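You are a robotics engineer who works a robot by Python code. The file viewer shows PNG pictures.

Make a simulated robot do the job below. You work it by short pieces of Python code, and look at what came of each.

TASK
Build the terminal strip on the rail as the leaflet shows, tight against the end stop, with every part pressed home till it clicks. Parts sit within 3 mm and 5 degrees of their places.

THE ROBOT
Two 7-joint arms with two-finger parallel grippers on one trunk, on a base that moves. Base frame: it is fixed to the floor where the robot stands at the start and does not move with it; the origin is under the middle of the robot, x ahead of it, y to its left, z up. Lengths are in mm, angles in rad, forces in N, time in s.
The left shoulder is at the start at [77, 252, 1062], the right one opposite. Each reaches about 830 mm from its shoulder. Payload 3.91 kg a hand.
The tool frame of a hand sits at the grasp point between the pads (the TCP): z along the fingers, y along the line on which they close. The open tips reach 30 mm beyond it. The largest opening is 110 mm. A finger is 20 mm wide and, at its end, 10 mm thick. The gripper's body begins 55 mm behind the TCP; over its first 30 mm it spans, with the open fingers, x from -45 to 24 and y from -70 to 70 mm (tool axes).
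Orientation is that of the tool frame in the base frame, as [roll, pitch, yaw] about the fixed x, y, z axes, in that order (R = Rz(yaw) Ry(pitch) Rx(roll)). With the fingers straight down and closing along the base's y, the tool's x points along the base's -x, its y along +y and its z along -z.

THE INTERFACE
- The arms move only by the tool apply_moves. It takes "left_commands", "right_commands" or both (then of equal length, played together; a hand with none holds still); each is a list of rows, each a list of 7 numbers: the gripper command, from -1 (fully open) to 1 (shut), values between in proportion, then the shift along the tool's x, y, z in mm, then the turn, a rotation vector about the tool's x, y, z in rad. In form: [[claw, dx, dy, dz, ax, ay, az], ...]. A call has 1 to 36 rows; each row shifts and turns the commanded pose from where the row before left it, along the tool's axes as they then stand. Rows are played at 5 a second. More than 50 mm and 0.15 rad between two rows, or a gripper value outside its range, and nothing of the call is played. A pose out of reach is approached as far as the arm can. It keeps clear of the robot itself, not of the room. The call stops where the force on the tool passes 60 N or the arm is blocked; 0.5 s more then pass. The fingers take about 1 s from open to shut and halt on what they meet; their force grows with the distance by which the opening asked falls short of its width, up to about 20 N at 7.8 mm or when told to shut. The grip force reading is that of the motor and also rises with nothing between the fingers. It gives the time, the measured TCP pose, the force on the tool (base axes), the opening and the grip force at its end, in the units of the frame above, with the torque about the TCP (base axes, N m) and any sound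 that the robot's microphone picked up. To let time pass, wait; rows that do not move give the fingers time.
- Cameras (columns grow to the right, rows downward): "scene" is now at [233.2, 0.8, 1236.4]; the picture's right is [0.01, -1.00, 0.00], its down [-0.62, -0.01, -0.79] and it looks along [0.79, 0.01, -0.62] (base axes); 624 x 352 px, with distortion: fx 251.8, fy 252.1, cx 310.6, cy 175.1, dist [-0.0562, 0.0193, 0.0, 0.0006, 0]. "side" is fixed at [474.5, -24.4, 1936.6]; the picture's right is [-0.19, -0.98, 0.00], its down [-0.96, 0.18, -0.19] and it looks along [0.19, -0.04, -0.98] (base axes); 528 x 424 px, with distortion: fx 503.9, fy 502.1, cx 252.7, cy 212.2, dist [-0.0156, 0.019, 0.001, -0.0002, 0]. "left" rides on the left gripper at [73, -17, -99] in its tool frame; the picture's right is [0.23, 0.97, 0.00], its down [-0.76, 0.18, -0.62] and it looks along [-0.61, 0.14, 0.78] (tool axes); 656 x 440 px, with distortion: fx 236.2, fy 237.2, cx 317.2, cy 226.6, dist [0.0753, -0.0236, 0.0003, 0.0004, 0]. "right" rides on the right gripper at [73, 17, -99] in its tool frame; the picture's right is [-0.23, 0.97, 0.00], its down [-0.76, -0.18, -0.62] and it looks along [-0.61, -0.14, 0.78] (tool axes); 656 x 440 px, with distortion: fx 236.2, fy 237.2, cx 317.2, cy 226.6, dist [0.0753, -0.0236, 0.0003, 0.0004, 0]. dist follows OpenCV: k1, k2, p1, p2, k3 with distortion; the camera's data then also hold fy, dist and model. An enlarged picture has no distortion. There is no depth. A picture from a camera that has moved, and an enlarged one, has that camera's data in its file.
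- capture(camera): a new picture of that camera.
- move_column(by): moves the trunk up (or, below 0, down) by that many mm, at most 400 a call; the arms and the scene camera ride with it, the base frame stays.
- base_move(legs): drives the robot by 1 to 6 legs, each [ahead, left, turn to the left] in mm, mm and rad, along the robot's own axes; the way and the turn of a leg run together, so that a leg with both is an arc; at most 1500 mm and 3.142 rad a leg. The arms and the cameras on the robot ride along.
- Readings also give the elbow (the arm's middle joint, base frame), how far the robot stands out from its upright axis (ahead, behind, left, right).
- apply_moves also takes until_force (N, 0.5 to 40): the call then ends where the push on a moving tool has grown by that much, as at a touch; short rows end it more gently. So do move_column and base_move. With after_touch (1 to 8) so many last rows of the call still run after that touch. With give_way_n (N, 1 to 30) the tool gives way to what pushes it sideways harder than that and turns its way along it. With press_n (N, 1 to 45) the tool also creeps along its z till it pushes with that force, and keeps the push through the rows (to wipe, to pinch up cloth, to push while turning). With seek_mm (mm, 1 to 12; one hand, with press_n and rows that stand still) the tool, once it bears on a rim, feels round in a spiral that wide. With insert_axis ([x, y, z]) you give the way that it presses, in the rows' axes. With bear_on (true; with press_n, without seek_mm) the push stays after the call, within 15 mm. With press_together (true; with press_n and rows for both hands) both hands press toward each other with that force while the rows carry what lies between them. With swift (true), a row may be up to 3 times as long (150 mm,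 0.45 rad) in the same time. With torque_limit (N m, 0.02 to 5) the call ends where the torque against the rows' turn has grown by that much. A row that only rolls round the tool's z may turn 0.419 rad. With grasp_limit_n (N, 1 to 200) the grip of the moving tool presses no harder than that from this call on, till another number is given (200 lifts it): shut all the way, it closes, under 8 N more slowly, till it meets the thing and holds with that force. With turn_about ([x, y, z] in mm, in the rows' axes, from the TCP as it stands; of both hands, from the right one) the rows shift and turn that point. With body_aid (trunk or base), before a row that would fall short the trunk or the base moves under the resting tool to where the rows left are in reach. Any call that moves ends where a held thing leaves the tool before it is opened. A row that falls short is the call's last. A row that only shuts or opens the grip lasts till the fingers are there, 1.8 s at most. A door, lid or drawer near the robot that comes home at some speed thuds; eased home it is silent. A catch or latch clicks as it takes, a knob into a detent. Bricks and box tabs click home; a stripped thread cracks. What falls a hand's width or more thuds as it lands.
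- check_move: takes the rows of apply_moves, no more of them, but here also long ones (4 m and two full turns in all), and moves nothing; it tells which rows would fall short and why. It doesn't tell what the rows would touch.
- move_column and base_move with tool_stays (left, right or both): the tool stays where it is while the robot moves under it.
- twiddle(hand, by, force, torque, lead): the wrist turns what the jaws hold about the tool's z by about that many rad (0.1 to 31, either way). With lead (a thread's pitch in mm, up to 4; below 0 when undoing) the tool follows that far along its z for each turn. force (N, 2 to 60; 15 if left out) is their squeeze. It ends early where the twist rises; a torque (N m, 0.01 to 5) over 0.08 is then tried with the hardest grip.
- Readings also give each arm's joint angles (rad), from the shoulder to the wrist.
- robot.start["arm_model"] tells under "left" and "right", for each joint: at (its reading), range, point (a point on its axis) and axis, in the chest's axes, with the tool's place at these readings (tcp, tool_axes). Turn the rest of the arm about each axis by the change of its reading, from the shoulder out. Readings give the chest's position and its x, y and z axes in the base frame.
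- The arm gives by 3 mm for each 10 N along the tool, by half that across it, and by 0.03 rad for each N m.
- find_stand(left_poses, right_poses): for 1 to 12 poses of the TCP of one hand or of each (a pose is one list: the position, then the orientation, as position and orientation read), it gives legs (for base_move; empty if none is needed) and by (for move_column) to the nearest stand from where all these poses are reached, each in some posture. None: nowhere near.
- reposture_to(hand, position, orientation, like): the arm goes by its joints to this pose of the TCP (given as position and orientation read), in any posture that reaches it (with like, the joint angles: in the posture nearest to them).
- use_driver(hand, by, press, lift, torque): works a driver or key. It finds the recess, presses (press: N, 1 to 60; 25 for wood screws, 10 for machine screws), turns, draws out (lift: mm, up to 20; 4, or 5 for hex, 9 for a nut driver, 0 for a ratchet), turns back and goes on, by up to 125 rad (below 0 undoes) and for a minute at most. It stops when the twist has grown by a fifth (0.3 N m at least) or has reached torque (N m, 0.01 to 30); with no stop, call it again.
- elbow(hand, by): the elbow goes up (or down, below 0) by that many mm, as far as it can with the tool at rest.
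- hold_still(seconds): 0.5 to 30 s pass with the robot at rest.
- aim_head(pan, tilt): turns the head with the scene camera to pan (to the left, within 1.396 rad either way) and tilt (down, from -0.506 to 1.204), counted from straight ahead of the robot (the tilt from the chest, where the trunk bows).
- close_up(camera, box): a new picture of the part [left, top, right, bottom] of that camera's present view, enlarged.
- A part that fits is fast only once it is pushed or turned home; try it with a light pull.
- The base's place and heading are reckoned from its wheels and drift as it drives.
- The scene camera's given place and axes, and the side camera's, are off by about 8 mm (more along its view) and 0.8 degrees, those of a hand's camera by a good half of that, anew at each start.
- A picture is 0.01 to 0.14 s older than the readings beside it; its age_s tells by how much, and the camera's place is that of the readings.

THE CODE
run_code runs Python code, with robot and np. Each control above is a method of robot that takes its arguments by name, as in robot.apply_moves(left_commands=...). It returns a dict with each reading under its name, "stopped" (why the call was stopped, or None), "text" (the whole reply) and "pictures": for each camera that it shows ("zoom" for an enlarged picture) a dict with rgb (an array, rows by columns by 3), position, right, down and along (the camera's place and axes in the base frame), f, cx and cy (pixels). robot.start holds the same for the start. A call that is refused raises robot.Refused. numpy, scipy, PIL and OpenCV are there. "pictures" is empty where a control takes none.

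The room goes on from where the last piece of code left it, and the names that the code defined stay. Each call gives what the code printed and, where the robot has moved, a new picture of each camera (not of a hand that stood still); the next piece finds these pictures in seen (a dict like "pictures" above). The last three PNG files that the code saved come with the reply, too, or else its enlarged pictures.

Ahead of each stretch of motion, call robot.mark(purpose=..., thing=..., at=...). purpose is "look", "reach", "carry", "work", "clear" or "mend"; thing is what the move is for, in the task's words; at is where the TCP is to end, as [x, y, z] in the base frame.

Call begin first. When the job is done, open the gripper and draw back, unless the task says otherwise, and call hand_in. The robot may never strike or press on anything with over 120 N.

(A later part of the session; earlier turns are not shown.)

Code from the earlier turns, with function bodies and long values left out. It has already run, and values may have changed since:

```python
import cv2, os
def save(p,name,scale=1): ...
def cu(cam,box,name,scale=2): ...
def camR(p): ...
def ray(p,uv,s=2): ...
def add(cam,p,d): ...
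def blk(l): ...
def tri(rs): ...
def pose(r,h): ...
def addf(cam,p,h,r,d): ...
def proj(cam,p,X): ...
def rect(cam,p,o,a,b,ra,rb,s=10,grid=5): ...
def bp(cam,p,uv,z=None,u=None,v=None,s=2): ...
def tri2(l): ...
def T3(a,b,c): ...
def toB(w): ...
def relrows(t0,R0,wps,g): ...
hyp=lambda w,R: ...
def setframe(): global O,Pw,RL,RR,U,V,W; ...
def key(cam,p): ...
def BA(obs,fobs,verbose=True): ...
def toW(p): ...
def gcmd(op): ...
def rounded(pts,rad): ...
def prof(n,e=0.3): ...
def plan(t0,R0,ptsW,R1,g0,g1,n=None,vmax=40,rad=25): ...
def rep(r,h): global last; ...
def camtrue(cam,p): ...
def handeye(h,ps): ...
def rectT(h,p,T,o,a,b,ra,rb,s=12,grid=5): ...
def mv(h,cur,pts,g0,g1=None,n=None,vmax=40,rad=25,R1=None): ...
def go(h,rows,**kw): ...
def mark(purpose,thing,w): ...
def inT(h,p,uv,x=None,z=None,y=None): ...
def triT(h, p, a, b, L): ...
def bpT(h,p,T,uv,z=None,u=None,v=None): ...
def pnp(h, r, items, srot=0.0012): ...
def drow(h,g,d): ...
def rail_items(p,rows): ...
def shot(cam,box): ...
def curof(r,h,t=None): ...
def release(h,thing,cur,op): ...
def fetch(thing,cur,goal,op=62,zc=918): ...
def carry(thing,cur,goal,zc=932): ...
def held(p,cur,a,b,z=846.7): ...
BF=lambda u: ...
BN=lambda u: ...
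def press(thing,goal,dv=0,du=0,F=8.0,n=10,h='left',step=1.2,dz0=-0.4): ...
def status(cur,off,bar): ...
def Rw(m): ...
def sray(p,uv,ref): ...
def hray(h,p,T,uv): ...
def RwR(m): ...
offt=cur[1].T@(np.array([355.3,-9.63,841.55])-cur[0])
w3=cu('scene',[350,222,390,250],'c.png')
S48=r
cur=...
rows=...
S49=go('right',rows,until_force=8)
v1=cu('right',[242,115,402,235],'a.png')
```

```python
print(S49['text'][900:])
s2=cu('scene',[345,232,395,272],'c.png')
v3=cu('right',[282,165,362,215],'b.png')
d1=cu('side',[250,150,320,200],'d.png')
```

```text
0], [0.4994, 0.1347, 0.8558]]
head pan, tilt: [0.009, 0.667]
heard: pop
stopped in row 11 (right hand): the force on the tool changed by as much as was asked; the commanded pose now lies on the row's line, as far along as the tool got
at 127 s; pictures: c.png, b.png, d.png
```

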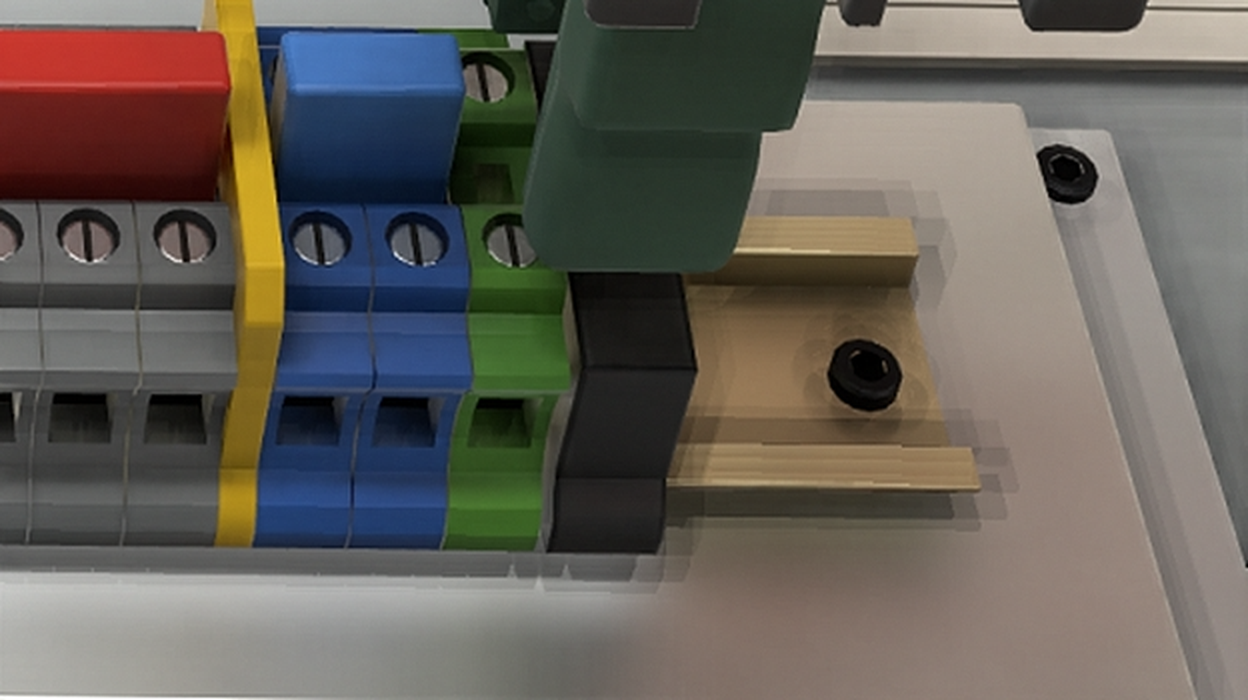

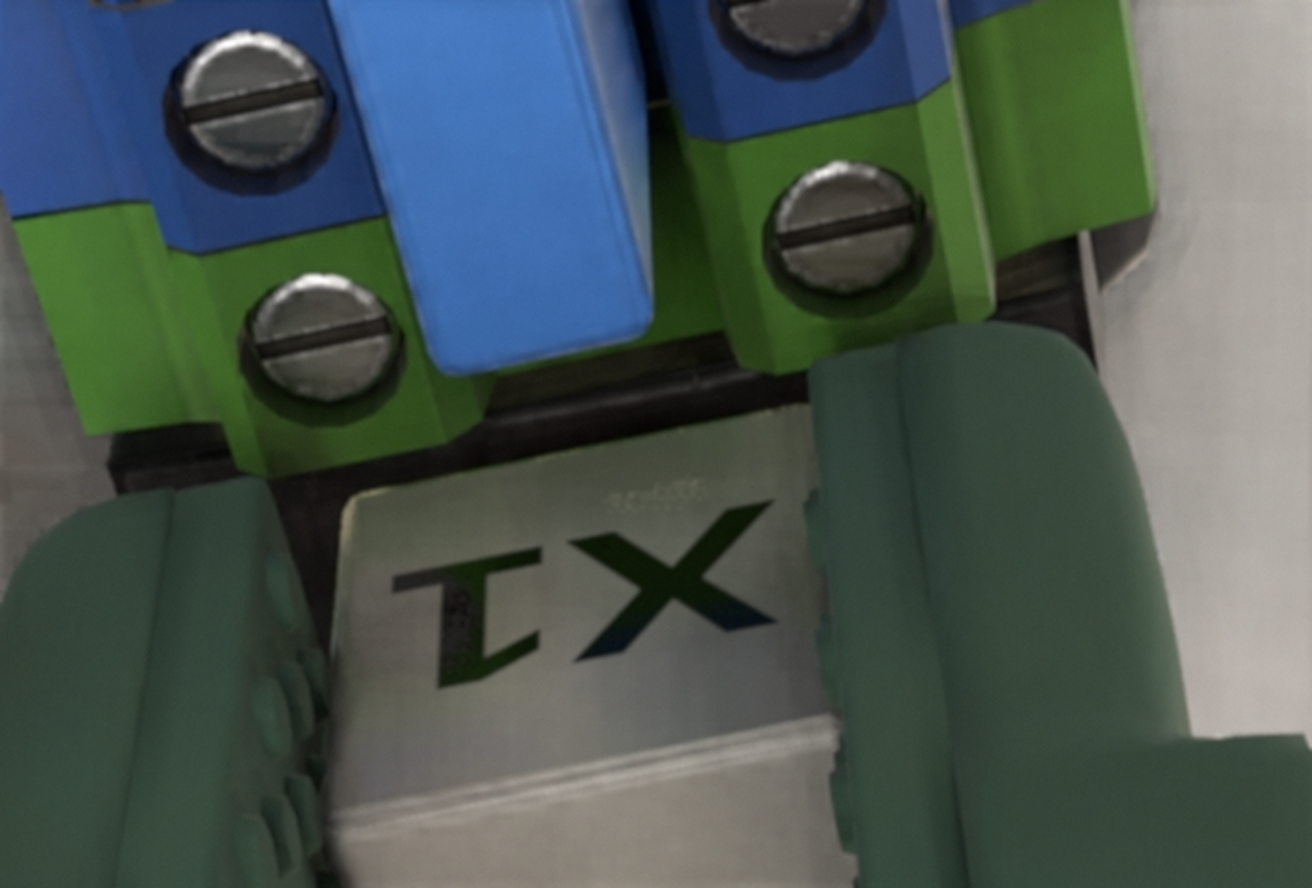

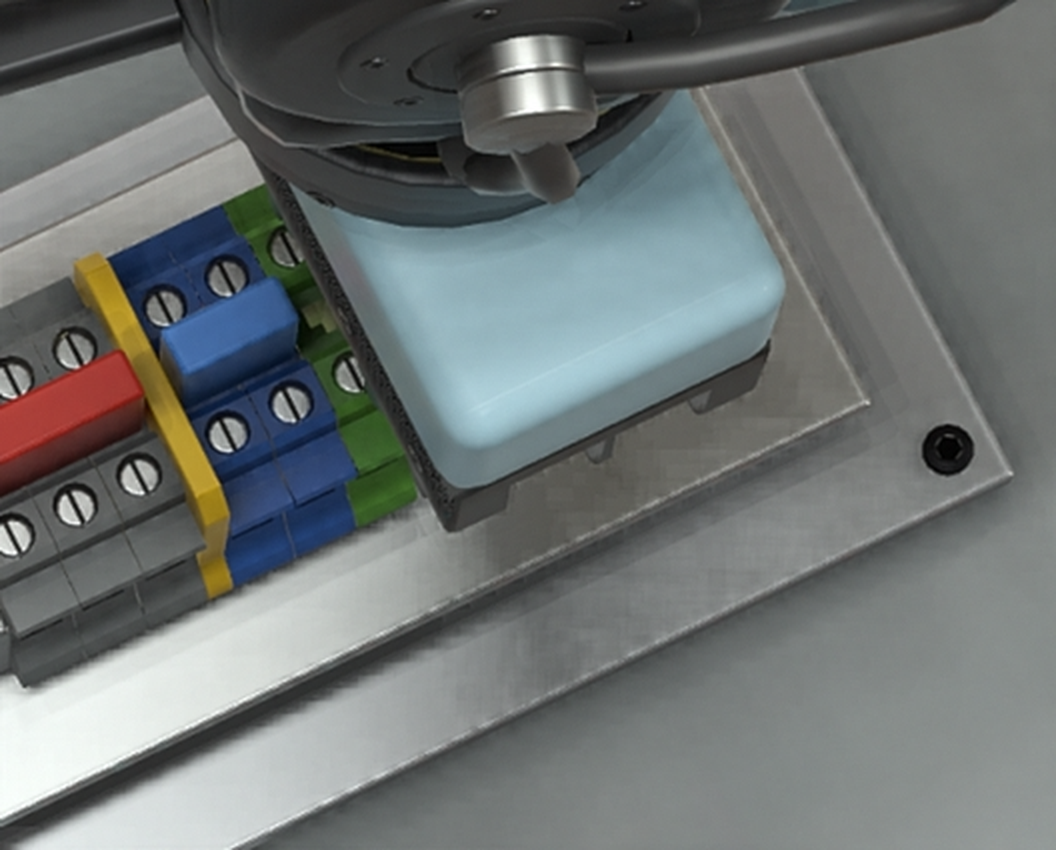

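```python
v2=cu('right',[262,125,382,215],'a.png')
s3=cu('scene',[355,245,385,268],'c.png')
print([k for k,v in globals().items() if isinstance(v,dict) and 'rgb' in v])
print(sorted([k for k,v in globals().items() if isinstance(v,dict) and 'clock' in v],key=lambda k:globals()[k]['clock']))
for k in sorted([k for k,v in globals().items() if isinstance(v,dict) and 'clock' in v],key=lambda k:globals()[k]['clock']):
    r=globals()[k]
    print(k,r['clock'],'L',toW(np.array(r['left_position'])).round(1),r['left_opening'],'R',toW(np.array(r['right_position'])).round(1),r['right_opening'],[l for l in r['text'].split('\n') if l.startswith('heard')],(r['stopped'] or '')[:30])
print(Pw)
```

```text
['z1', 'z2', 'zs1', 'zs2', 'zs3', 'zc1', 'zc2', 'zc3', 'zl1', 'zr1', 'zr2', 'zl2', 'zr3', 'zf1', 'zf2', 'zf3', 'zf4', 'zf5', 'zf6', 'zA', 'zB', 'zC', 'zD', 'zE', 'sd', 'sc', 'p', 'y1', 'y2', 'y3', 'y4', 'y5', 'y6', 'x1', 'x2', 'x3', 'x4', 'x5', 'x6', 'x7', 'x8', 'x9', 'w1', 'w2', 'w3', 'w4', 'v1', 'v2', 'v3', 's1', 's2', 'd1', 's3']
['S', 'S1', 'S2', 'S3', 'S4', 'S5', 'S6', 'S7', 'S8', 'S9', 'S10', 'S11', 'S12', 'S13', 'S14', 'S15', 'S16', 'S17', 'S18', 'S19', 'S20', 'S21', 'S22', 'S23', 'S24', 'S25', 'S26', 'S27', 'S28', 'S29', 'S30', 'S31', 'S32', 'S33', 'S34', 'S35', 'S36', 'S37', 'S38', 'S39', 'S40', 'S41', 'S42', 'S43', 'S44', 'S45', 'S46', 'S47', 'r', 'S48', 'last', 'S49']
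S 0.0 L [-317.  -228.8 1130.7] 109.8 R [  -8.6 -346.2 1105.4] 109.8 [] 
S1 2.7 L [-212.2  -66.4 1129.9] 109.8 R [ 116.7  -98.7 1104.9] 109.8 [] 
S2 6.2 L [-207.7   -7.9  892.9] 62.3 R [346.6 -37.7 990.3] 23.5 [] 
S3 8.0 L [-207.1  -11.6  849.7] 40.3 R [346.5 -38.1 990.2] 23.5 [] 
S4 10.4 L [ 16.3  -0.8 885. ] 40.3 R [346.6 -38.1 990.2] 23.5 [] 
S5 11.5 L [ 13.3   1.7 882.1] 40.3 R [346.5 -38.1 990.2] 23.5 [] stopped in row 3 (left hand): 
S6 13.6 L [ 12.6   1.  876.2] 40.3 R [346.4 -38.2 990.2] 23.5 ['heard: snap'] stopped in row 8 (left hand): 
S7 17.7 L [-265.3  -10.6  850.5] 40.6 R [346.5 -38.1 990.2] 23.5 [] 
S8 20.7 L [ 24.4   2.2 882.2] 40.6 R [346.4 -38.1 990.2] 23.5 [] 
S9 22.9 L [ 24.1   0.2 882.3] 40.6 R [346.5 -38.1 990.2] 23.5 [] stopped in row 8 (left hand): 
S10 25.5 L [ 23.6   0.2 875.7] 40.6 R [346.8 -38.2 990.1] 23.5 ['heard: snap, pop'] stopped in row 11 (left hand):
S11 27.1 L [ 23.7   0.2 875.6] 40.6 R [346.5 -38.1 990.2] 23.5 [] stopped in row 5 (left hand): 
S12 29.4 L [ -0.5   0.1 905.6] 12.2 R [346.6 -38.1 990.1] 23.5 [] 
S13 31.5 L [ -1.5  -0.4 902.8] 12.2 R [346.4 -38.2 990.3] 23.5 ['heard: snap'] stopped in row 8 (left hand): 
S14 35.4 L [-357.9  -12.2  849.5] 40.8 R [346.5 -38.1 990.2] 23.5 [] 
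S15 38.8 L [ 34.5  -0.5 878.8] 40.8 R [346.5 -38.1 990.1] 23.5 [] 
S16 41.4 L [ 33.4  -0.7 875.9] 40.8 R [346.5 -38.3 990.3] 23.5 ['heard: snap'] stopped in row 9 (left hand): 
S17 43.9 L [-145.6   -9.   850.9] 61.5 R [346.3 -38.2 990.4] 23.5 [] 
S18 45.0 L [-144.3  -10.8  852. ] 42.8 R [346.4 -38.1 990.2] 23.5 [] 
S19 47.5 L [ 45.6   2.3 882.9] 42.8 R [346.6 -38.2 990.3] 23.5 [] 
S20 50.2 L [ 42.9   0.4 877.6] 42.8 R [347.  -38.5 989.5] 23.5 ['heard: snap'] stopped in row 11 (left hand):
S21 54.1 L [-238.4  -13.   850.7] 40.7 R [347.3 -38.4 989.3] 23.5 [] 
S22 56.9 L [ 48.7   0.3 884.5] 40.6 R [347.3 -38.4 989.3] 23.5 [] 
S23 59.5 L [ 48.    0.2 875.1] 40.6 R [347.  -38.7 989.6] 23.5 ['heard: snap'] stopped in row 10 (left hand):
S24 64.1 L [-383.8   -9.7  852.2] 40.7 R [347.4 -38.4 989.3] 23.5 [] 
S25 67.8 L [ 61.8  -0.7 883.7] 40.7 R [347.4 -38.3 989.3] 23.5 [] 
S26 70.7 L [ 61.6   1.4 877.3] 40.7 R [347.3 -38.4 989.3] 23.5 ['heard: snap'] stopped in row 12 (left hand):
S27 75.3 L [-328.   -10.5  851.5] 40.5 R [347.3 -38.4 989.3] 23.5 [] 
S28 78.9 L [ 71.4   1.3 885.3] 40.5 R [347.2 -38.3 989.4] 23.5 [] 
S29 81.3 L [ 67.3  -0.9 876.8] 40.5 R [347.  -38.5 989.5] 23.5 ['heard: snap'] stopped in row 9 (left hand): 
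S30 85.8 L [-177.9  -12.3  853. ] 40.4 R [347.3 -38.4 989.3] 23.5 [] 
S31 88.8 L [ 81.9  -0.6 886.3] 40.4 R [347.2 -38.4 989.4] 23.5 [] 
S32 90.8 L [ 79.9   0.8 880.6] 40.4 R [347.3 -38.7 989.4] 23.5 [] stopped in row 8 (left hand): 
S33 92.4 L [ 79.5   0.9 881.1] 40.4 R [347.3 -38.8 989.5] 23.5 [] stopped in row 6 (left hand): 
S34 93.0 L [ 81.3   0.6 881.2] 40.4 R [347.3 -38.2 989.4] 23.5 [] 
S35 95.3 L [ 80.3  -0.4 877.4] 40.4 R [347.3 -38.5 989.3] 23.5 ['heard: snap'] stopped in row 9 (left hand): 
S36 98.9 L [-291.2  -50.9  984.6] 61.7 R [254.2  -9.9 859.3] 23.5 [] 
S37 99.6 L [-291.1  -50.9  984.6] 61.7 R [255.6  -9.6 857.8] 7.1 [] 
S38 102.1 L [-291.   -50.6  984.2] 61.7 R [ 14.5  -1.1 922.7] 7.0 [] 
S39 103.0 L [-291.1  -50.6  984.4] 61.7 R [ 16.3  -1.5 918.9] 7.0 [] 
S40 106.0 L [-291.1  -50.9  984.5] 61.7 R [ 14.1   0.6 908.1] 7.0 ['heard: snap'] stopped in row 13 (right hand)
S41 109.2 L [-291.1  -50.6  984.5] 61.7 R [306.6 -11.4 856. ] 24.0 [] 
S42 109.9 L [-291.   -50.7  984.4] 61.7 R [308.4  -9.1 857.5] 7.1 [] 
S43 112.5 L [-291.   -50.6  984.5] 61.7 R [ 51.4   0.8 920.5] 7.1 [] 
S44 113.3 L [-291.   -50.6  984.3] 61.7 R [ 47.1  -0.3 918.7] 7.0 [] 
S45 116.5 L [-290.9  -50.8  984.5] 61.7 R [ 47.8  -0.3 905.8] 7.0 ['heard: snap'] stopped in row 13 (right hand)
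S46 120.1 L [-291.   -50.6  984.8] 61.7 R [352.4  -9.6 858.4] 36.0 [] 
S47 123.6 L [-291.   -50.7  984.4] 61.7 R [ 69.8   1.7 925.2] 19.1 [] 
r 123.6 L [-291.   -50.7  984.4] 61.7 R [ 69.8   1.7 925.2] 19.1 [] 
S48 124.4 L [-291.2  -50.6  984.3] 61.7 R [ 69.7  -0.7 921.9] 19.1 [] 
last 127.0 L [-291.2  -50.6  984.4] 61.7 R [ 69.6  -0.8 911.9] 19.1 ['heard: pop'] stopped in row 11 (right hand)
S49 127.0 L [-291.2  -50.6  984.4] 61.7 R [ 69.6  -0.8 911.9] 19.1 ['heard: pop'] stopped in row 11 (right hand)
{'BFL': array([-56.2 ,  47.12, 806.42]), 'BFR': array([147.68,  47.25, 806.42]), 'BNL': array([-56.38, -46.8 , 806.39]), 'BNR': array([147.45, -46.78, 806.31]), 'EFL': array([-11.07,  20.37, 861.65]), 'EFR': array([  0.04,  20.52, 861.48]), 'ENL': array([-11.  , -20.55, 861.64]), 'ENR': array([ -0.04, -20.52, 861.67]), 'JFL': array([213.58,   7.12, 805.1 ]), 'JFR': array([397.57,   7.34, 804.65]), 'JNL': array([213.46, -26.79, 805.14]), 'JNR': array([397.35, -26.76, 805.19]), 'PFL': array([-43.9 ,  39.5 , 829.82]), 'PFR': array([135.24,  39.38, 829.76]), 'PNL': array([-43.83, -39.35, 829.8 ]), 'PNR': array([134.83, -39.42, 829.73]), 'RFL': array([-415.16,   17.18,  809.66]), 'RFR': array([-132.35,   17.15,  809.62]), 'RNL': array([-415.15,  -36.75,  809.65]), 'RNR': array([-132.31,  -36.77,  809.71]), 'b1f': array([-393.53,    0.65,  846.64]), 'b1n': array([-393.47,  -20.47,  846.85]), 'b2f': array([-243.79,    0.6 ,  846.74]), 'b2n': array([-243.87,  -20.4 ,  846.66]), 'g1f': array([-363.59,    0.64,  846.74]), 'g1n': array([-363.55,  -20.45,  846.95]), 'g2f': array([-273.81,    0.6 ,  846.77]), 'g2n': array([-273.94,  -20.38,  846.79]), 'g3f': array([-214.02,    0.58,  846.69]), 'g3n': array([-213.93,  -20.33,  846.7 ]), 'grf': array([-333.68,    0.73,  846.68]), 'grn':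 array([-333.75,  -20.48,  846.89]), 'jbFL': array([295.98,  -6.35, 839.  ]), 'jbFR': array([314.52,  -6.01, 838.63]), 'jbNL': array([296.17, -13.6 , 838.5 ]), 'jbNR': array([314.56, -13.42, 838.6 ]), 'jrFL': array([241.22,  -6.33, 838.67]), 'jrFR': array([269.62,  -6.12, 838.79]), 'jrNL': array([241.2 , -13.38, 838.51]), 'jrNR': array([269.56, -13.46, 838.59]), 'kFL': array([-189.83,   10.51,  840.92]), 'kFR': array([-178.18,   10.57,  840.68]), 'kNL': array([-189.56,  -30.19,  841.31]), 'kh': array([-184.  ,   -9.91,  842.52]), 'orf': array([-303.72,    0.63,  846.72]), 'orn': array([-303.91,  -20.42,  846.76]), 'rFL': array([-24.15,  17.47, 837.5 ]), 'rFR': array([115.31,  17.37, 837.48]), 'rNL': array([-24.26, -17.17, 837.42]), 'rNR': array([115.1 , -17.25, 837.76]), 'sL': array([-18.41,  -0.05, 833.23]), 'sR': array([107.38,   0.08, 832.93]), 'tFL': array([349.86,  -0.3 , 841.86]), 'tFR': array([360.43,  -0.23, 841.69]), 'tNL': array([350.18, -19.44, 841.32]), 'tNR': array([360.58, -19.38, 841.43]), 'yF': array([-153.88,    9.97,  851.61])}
at 127 s; pictures: a.png, c.png
```

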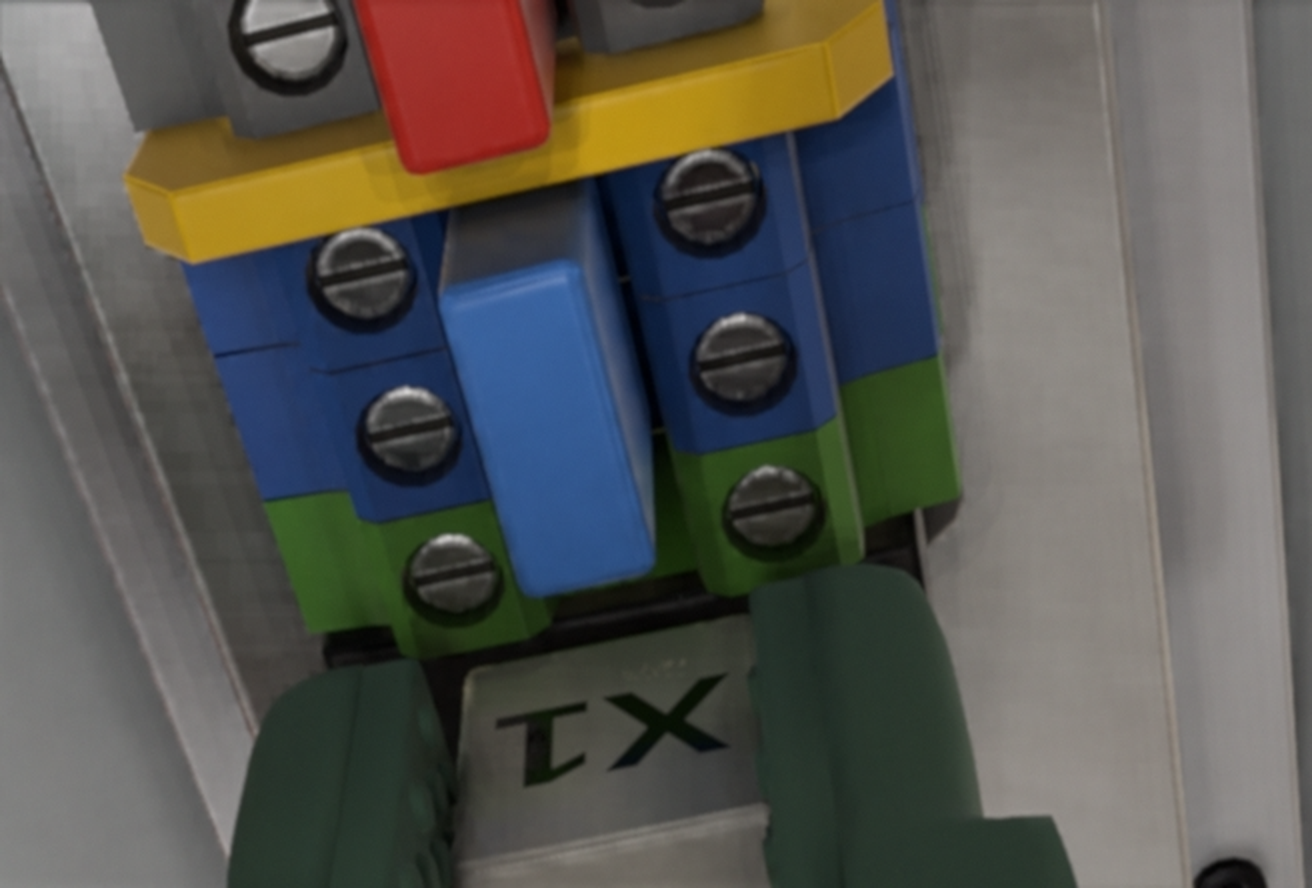

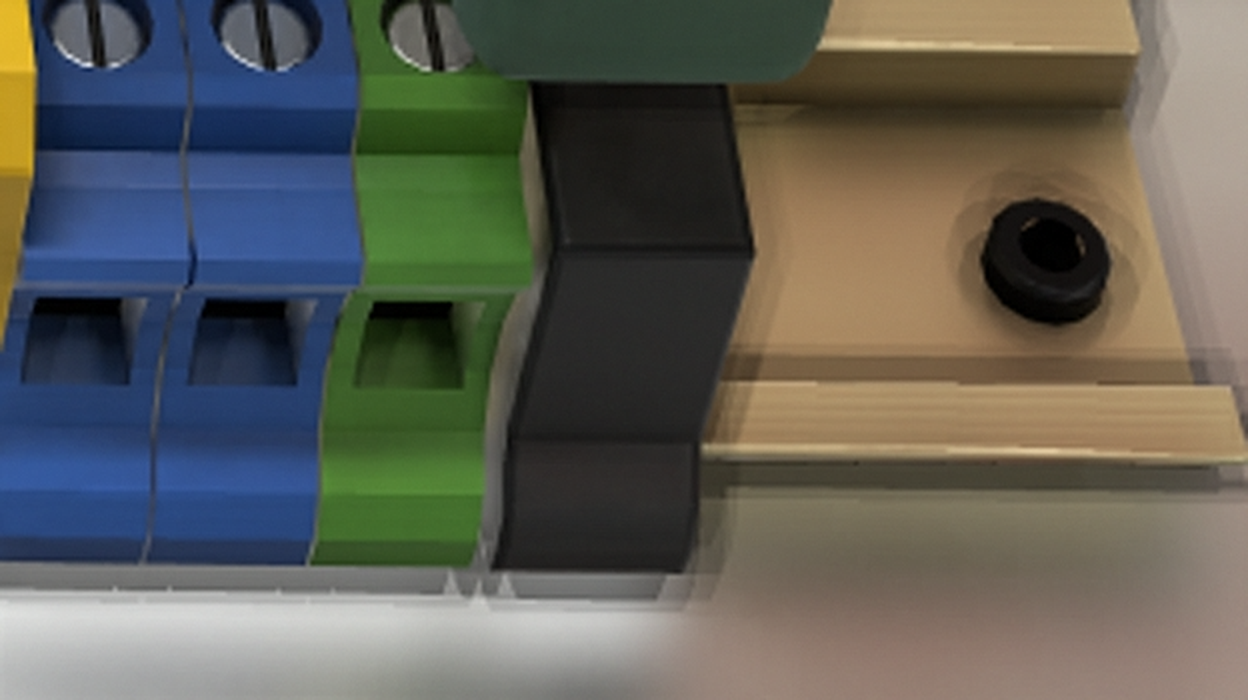

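```python
cur=pnp('right',S49,[(v2,BN(40.5),(361,274)),(v2,BF(40.5),(709,195)),(v2,BN(61),(452,574)),(v2,BF(61),(773,506)),(v2,BN(50.75),(409,430)),(v2,BF(50.75),(743,356)),(v2,BN(26.2),(290,33)),(v1,Pw['BFR'],(1087,740)),(v1,BN(26.2),(379,95)),(v1,BF(26.2),(657,30))])
T=cur
print('tag centre top/pin',cur[0]+cur[1]@offt,cur[0]+cur[1]@(offt+np.array([0,0,34.9])))
for u in (66,66.5,67,67.5,68,68.5):
    print(u,[bpT('right',v3,T,uv,u=u).round(2) for uv in [(352,494),(805,405),(335,832),(835,722)]])
print('clamp top-left edge',[bpT('right',v3,T,uv,z=867.2).round(2) for uv in [(490,420),(740,372),(1085,278),(112,467)]])
print('green edge', [bpT('right',v3,T,uv,u=66.1).round(2) for uv in [(500,371),(722,334),(778,375),(280,476),(440,443),(985,318),(1152,210),(88,435)]])
print('scene clamp')
for nm,uv,kw in [('topNL',(556,250),dict(z=867.2)),('topNR',(752,250),dict(z=867.2)),('green scr',(433,22),dict(z=871.5)),('blue scr',(268,22),dict(z=871.5)),('blue1 scr',(99,22),dict(z=871.5))]:
    print(nm,bp('scene',s3,uv,**kw).round(2))
v4=cu('right',[296,170,346,204],'a.png')
```

```text
TCP [ 69.85  -1.72 912.71] vs reading [ 0.22 -0.95  0.81] rot [1.94 0.91 1.65] res mm [ 0.11 -0.01 -0.12 -0.01  0.11  0.06 -0.11  0.13  0.07  0.05 -0.16  0.13 -0.03 -0.14  0.08 -0.04  0.15 -0.01 -0.11 -0.17]
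tag centre top/pin [ 72.34  -1.69 895.3 ] [ 72.31  -1.63 860.4 ]
66 [array([ 66.  , -10.46, 875.1 ]), array([ 66.  ,   7.75, 875.39]), array([ 66.  , -10.08, 898.43]), array([ 66.  ,   7.66, 897.6 ])]
66.5 [array([ 66.5 , -10.64, 874.2 ]), array([ 66.5 ,   7.7 , 874.49]), array([ 66.5 , -10.25, 897.68]), array([ 66.5 ,   7.61, 896.85])]
67 [array([ 67.  , -10.81, 873.29]), array([ 67.  ,   7.65, 873.59]), array([ 67.  , -10.42, 896.93]), array([ 67.  ,   7.56, 896.1 ])]
67.5 [array([ 67.5 , -10.98, 872.39]), array([ 67.5 ,   7.6 , 872.68]), array([ 67.5 , -10.59, 896.19]), array([ 67.5 ,   7.51, 895.34])]
68 [array([ 68.  , -11.15, 871.48]), array([ 68.  ,   7.55, 871.78]), array([ 68.  , -10.76, 895.44]), array([ 68.  ,   7.46, 894.59])]
68.5 [array([ 68.5 , -11.33, 870.58]), array([ 68.5 ,   7.5 , 870.88]), array([ 68.5 , -10.93, 894.69]), array([ 68.5 ,   7.41, 893.84])]
clamp top-left edge [array([ 68.27,  -5.51, 867.2 ]), array([ 68.43,   4.99, 867.2 ]), array([ 67.42,  19.39, 867.2 ]), array([ 66.85, -21.37, 867.2 ])]
green edge [array([ 66.1 ,  -4.56, 867.32]), array([ 66.1 ,   4.69, 868.09]), array([ 66.1 ,   6.8 , 872.41]), array([ 66.1 , -13.61, 872.28]), array([ 66.1 ,  -6.97, 872.28]), array([ 66.1 ,  15.17, 871.26]), array([ 66.1 ,  22.53, 865.19]), array([ 66.1 , -22.35, 865.42])]
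scene clamp
topNL [ 66.91 -22.83 867.2 ]
topNR [ 78.64 -22.68 867.2 ]
green scr [ 60.97  -9.87 871.5 ]
blue scr [ 50.93 -10.   871.5 ]
blue1 scr [ 40.65 -10.13 871.5 ]
at 127 s; pictures: a.png
```

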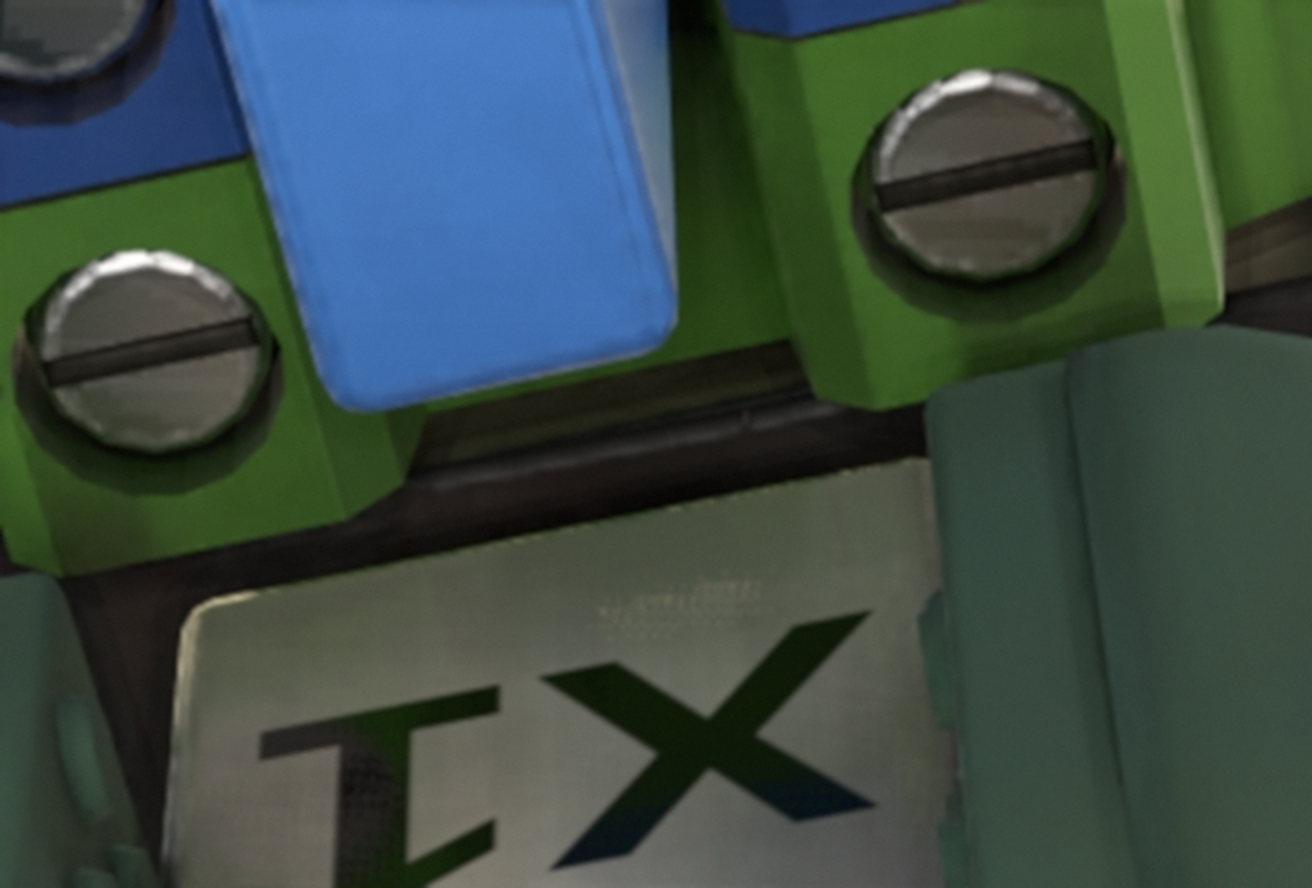

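```python
for k,v in list(globals().items()):
    if isinstance(v,dict) and 'rgb' in v and k[0] in 'xyvwsdp':
        print(k,toW(np.array(v['position'])).round(1),v['rgb'].shape,round(v['f']),round(v['cx']),round(v['cy']),{a:v[a] for a in v if a not in('rgb','position','right','down','along','f','cx','cy','dist')})
for k in ['S36','S37','S38','S39','S40','S43','S44','S45','S46','S47','S48','S49']:
    print(k,list(globals()[k]['pictures'].keys()),globals()[k]['right_joint angles'],globals()[k]['right_ft_force'])
print(robot.start['arm_model']['right'])
```

```text
sd [-104.3 -252.5 1936.6] (424, 528, 3) 504 253 212 {'fy': 502.1, 'model': 'radial', 'age_s': 0.013}
sc [-191.6 -478.8 1236.4] (352, 624, 3) 252 311 175 {'fy': 252.1, 'model': 'radial', 'age_s': 0.016}
p [ 272.1  -20.9 1088.5] (444, 656, 3) 1020 274 493 {'age_s': 0.029}
y1 [-194.6 -140.3 1227.6] (444, 656, 3) 781 900 651 {'age_s': 0.028}
y2 [-194.6 -140.3 1227.6] (444, 656, 3) 828 234 534 {'age_s': 0.028}
y3 [  99.6 -171.5 1202.5] (444, 656, 3) 976 105 531 {'age_s': 0.027}
y4 [ -25.6 -274.  1236.3] (350, 624, 3) 856 745 -114 {'age_s': 0.033}
y5 [ -25.6 -274.  1236.3] (350, 624, 3) 1140 107 -204 {'age_s': 0.033}
y6 [ -25.6 -274.  1236.3] (350, 624, 3) 1182 -544 -236 {'age_s': 0.033}
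x1 [-134.4    8.1  992. ] (444, 656, 3) 922 327 334 {'age_s': 0.031}
x2 [-134.4    8.1  992. ] (444, 656, 3) 881 228 808 {'age_s': 0.031}
x3 [ -25.8 -275.3 1240.7] (350, 624, 3) 1435 828 -268 {'age_s': 0.035}
x4 [ -25.8 -275.3 1240.7] (350, 624, 3) 1032 -616 371 {'age_s': 0.035}
x5 [ 272.1  -20.9 1088.5] (444, 656, 3) 1020 274 493 {'age_s': 0.029}
x6 [ 272.1  -20.9 1088.5] (444, 656, 3) 1058 273 969 {'age_s': 0.029}
x7 [-132.5    4.5  947.9] (444, 656, 3) 925 327 391 {'age_s': 0.045}
x8 [ -25.9 -275.4 1240.7] (350, 624, 3) 1435 828 -268 {'age_s': 0.016}
x9 [-132.5    4.5  947.9] (444, 656, 3) 883 192 808 {'age_s': 0.045}
w1 [155.3  16.2 978.7] (444, 656, 3) 925 327 391 {'age_s': 0.034}
w2 [156.5  16.2 984.1] (444, 656, 3) 1048 208 702 {'age_s': 0.022}
w3 [ -25.9 -279.3 1255.3] (350, 624, 3) 3083 -421 -575 {'age_s': 0.015}
w4 [154.   18.2 979.3] (444, 656, 3) 1826 287 503 {'age_s': 0.031}
v1 [  -3.9   16.  1010.3] (444, 656, 3) 889 310 412 {'age_s': 0.044}
v2 [  -3.9   16.  1010.3] (444, 656, 3) 1184 304 501 {'age_s': 0.044}
v3 [  -3.9   16.  1010.3] (444, 656, 3) 1942 289 520 {'age_s': 0.044}
s1 [ -25.8 -279.4 1255.3] (350, 624, 3) 1841 -31 -292 {'age_s': 0.017}
s2 [ -25.8 -279.4 1255.3] (350, 624, 3) 2149 -200 -487 {'age_s': 0.017}
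d1 [-104.3 -252.5 1936.6] (425, 528, 3) 3797 20 494 {'age_s': 0.014}
s3 [ -25.8 -279.4 1255.3] (350, 624, 3) 3735 -577 -1042 {'age_s': 0.017}
v4 [  -3.9   16.  1010.3] (444, 656, 3) 3108 278 739 {'age_s': 0.044}
S36 [] [2.178, 0.958, -1.662, 1.899, -1.566, 1.515, -0.635] [0.9, 0.2, 0.5]
S37 [] [2.175, 0.963, -1.662, 1.897, -1.569, 1.511, -0.641] [-0.6, 0.5, 2.7]
S38 [] [2.225, 0.323, -1.588, 1.632, -1.47, 1.585, -0.265] [0.0, 0.0, 0.1]
S39 [] [2.218, 0.321, -1.592, 1.628, -1.477, 1.578, -0.267] [-0.6, -0.5, 0.4]
S40 [] [2.199, 0.319, -1.602, 1.627, -1.494, 1.564, -0.267] [-2.6, -1.2, 0.4]
S43 [] [2.227, 0.426, -1.574, 1.698, -1.477, 1.595, -0.3] [-0.1, 0.1, 0.1]
S44 [] [2.225, 0.412, -1.574, 1.693, -1.478, 1.593, -0.291] [0.8, 0.6, -0.1]
S45 [] [2.206, 0.414, -1.587, 1.698, -1.499, 1.58, -0.29] [-0.5, -3.2, 0.6]
S46 [] [2.122, 1.152, -1.62, 1.82, -1.585, 1.518, -0.906] [-0.9, 0.1, -0.2]
S47 [] [2.173, 0.473, -1.545, 1.719, -1.511, 1.613, -0.323] [0.6, 0.4, -0.3]
S48 [] [2.168, 0.473, -1.548, 1.724, -1.515, 1.609, -0.319] [0.7, 0.5, -0.1]
S49 [] [2.152, 0.478, -1.555, 1.737, -1.532, 1.595, -0.312] [0.4, 0.3, -1.0]
{'at': [2.40454, 0.57596, -1.1472, 1.90712, -1.12975, 2.00992, -1.66051], 'range': [[-1.15192, 2.96706], [-0.40143, 2.56563], [-2.56563, 2.56563], [0.03491, 2.51327], [-2.86234, 2.86234], [-2.00713, 2.00713], [-3.00197, 3.00197]], 'point': [[20.0, -182.0, 0.0], [20.0, -252.0, 0.0], [76.3, -306.4, 62.0], [208.5, -410.3, 226.0], [209.2, -329.6, 289.6], [176.1, -141.2, 373.7], [205.4, -141.2, 327.2]], 'axis': [[0.0, -1.0, 0.0], [0.7405, 0.0, -0.6721], [0.5637, -0.5446, 0.621], [-0.8255, -0.3447, 0.447], [-0.1583, 0.9015, 0.4029], [-0.8423, 0.0896, -0.5315], [0.5337, 0.0, -0.8457]], 'slides': [False, False, False, False, False, False, False], 'tcp': [277.5, -141.2,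 213.0], 'tool_axes': [[-0.8457, 0.0001, -0.5337], [0.0001, 1.0, 0.0], [0.5337, 0.0, -0.8457]]}
at 127 s; pictures: none, as the robot has not moved
```

```python
from PIL import Image
def Kmat(p): return np.array([[p['f'],0,p['cx']],[0,p['f'],p['cy']],[0,0,1.]])
def Rm(p): return np.array([p['right'],p['down'],p['along']]).T
def warp_to(src,dst,s=2):
    S_=np.array([[s,0,(s-1)/2],[0,s,(s-1)/2],[0,0,1.]])
    H=S_@Kmat(dst)@Rm(dst).T@Rm(src)@np.linalg.inv(Kmat(src))
    h,w=dst['rgb'].shape[:2]
    return cv2.warpPerspective(np.asarray(src['rgb']),H,(w*s,h*s),flags=cv2.INTER_CUBIC)
a=warp_to(w3,s3); b=warp_to(s3,s3)
g=lambda im:(255*(im/255.)**0.6).astype(np.uint8)
Image.fromarray(g(a)).save('a.png'); Image.fromarray(g(b)).save('b.png')
```

```text
at 127 s; pictures: a.png, b.png
```

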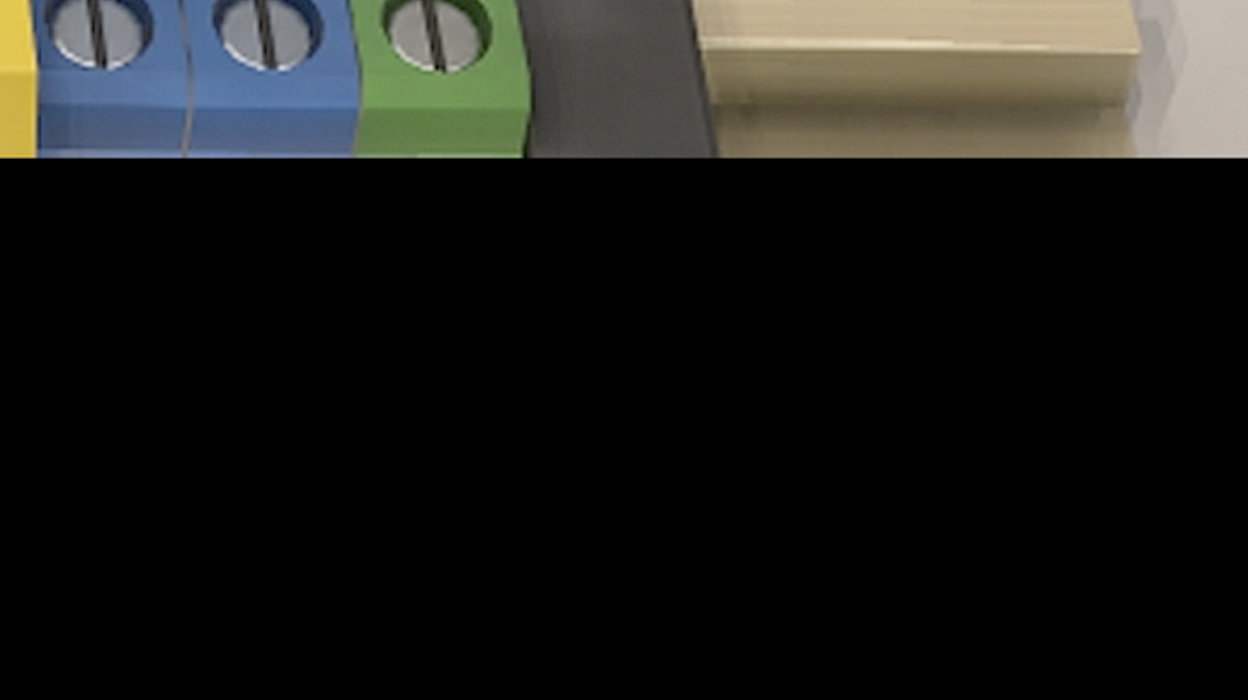

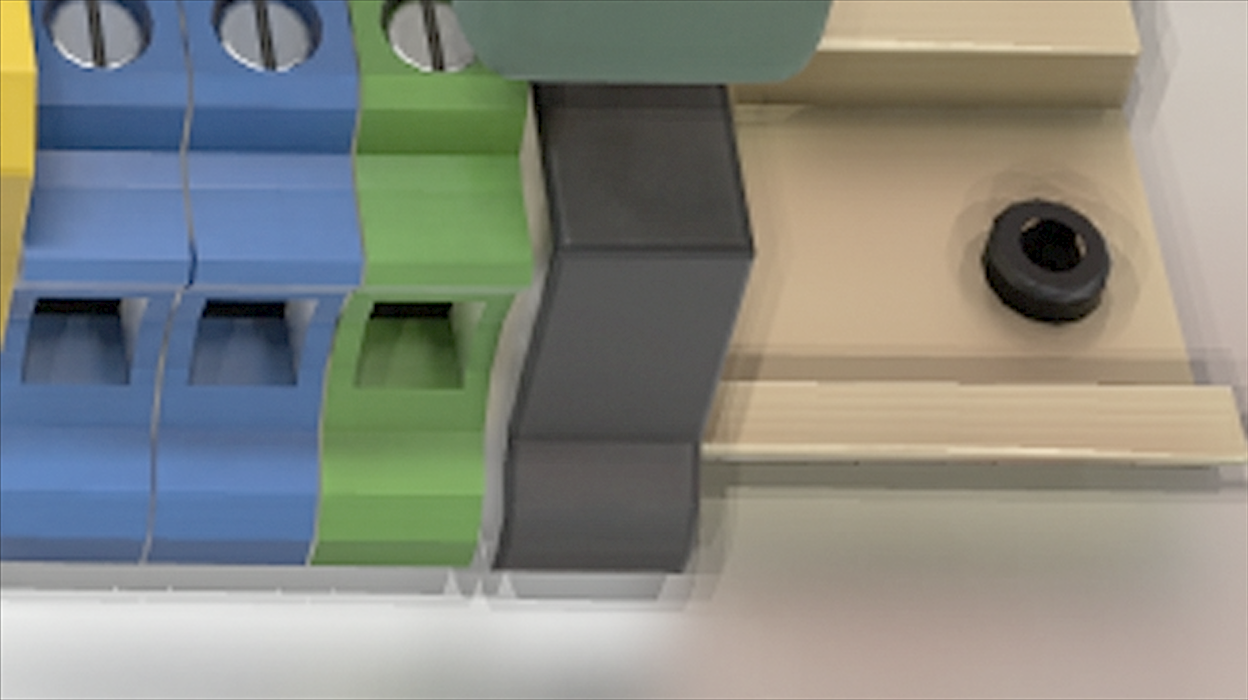

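```python
mark('mend','black end clamp',(68.2,0.8,911.9))
rows=[drow('right',1,(-0.47,0.53,0))]*3+[drow('right',1,(0,0,0))]*3
S50=go('right',rows,until_force=3)
print([l for l in S50['text'].split('\n') if 'mean' in l or 'right_ft' in l])
v2=cu('right',[262,125,382,215],'a.png')
v1=cu('right',[242,115,402,235],'b.png')
s4=cu('scene',[355,245,385,268],'c.png')
```

```text
right t 128.4 pos [ 68.76   1.02 911.9 ] rot(mrad,uvz) [ 0.59 -1.   -0.92] F [2.91 0.04 0.  ] M [-0.02 -0.14 -0.01] open 19.1 grip 20.4 stopped None
  >> right joints allow a turn about the tool's z of: [3.316, -2.618]
['left_mean force: [0.13, -0.21, -0.3]', 'right_ft_force: [0.8, -2.8, 0.0]', 'right_mean force: [0.06, -1.73, 0.53]']
at 128 s; pictures: scene, side, a.png, b.png, c.png
```

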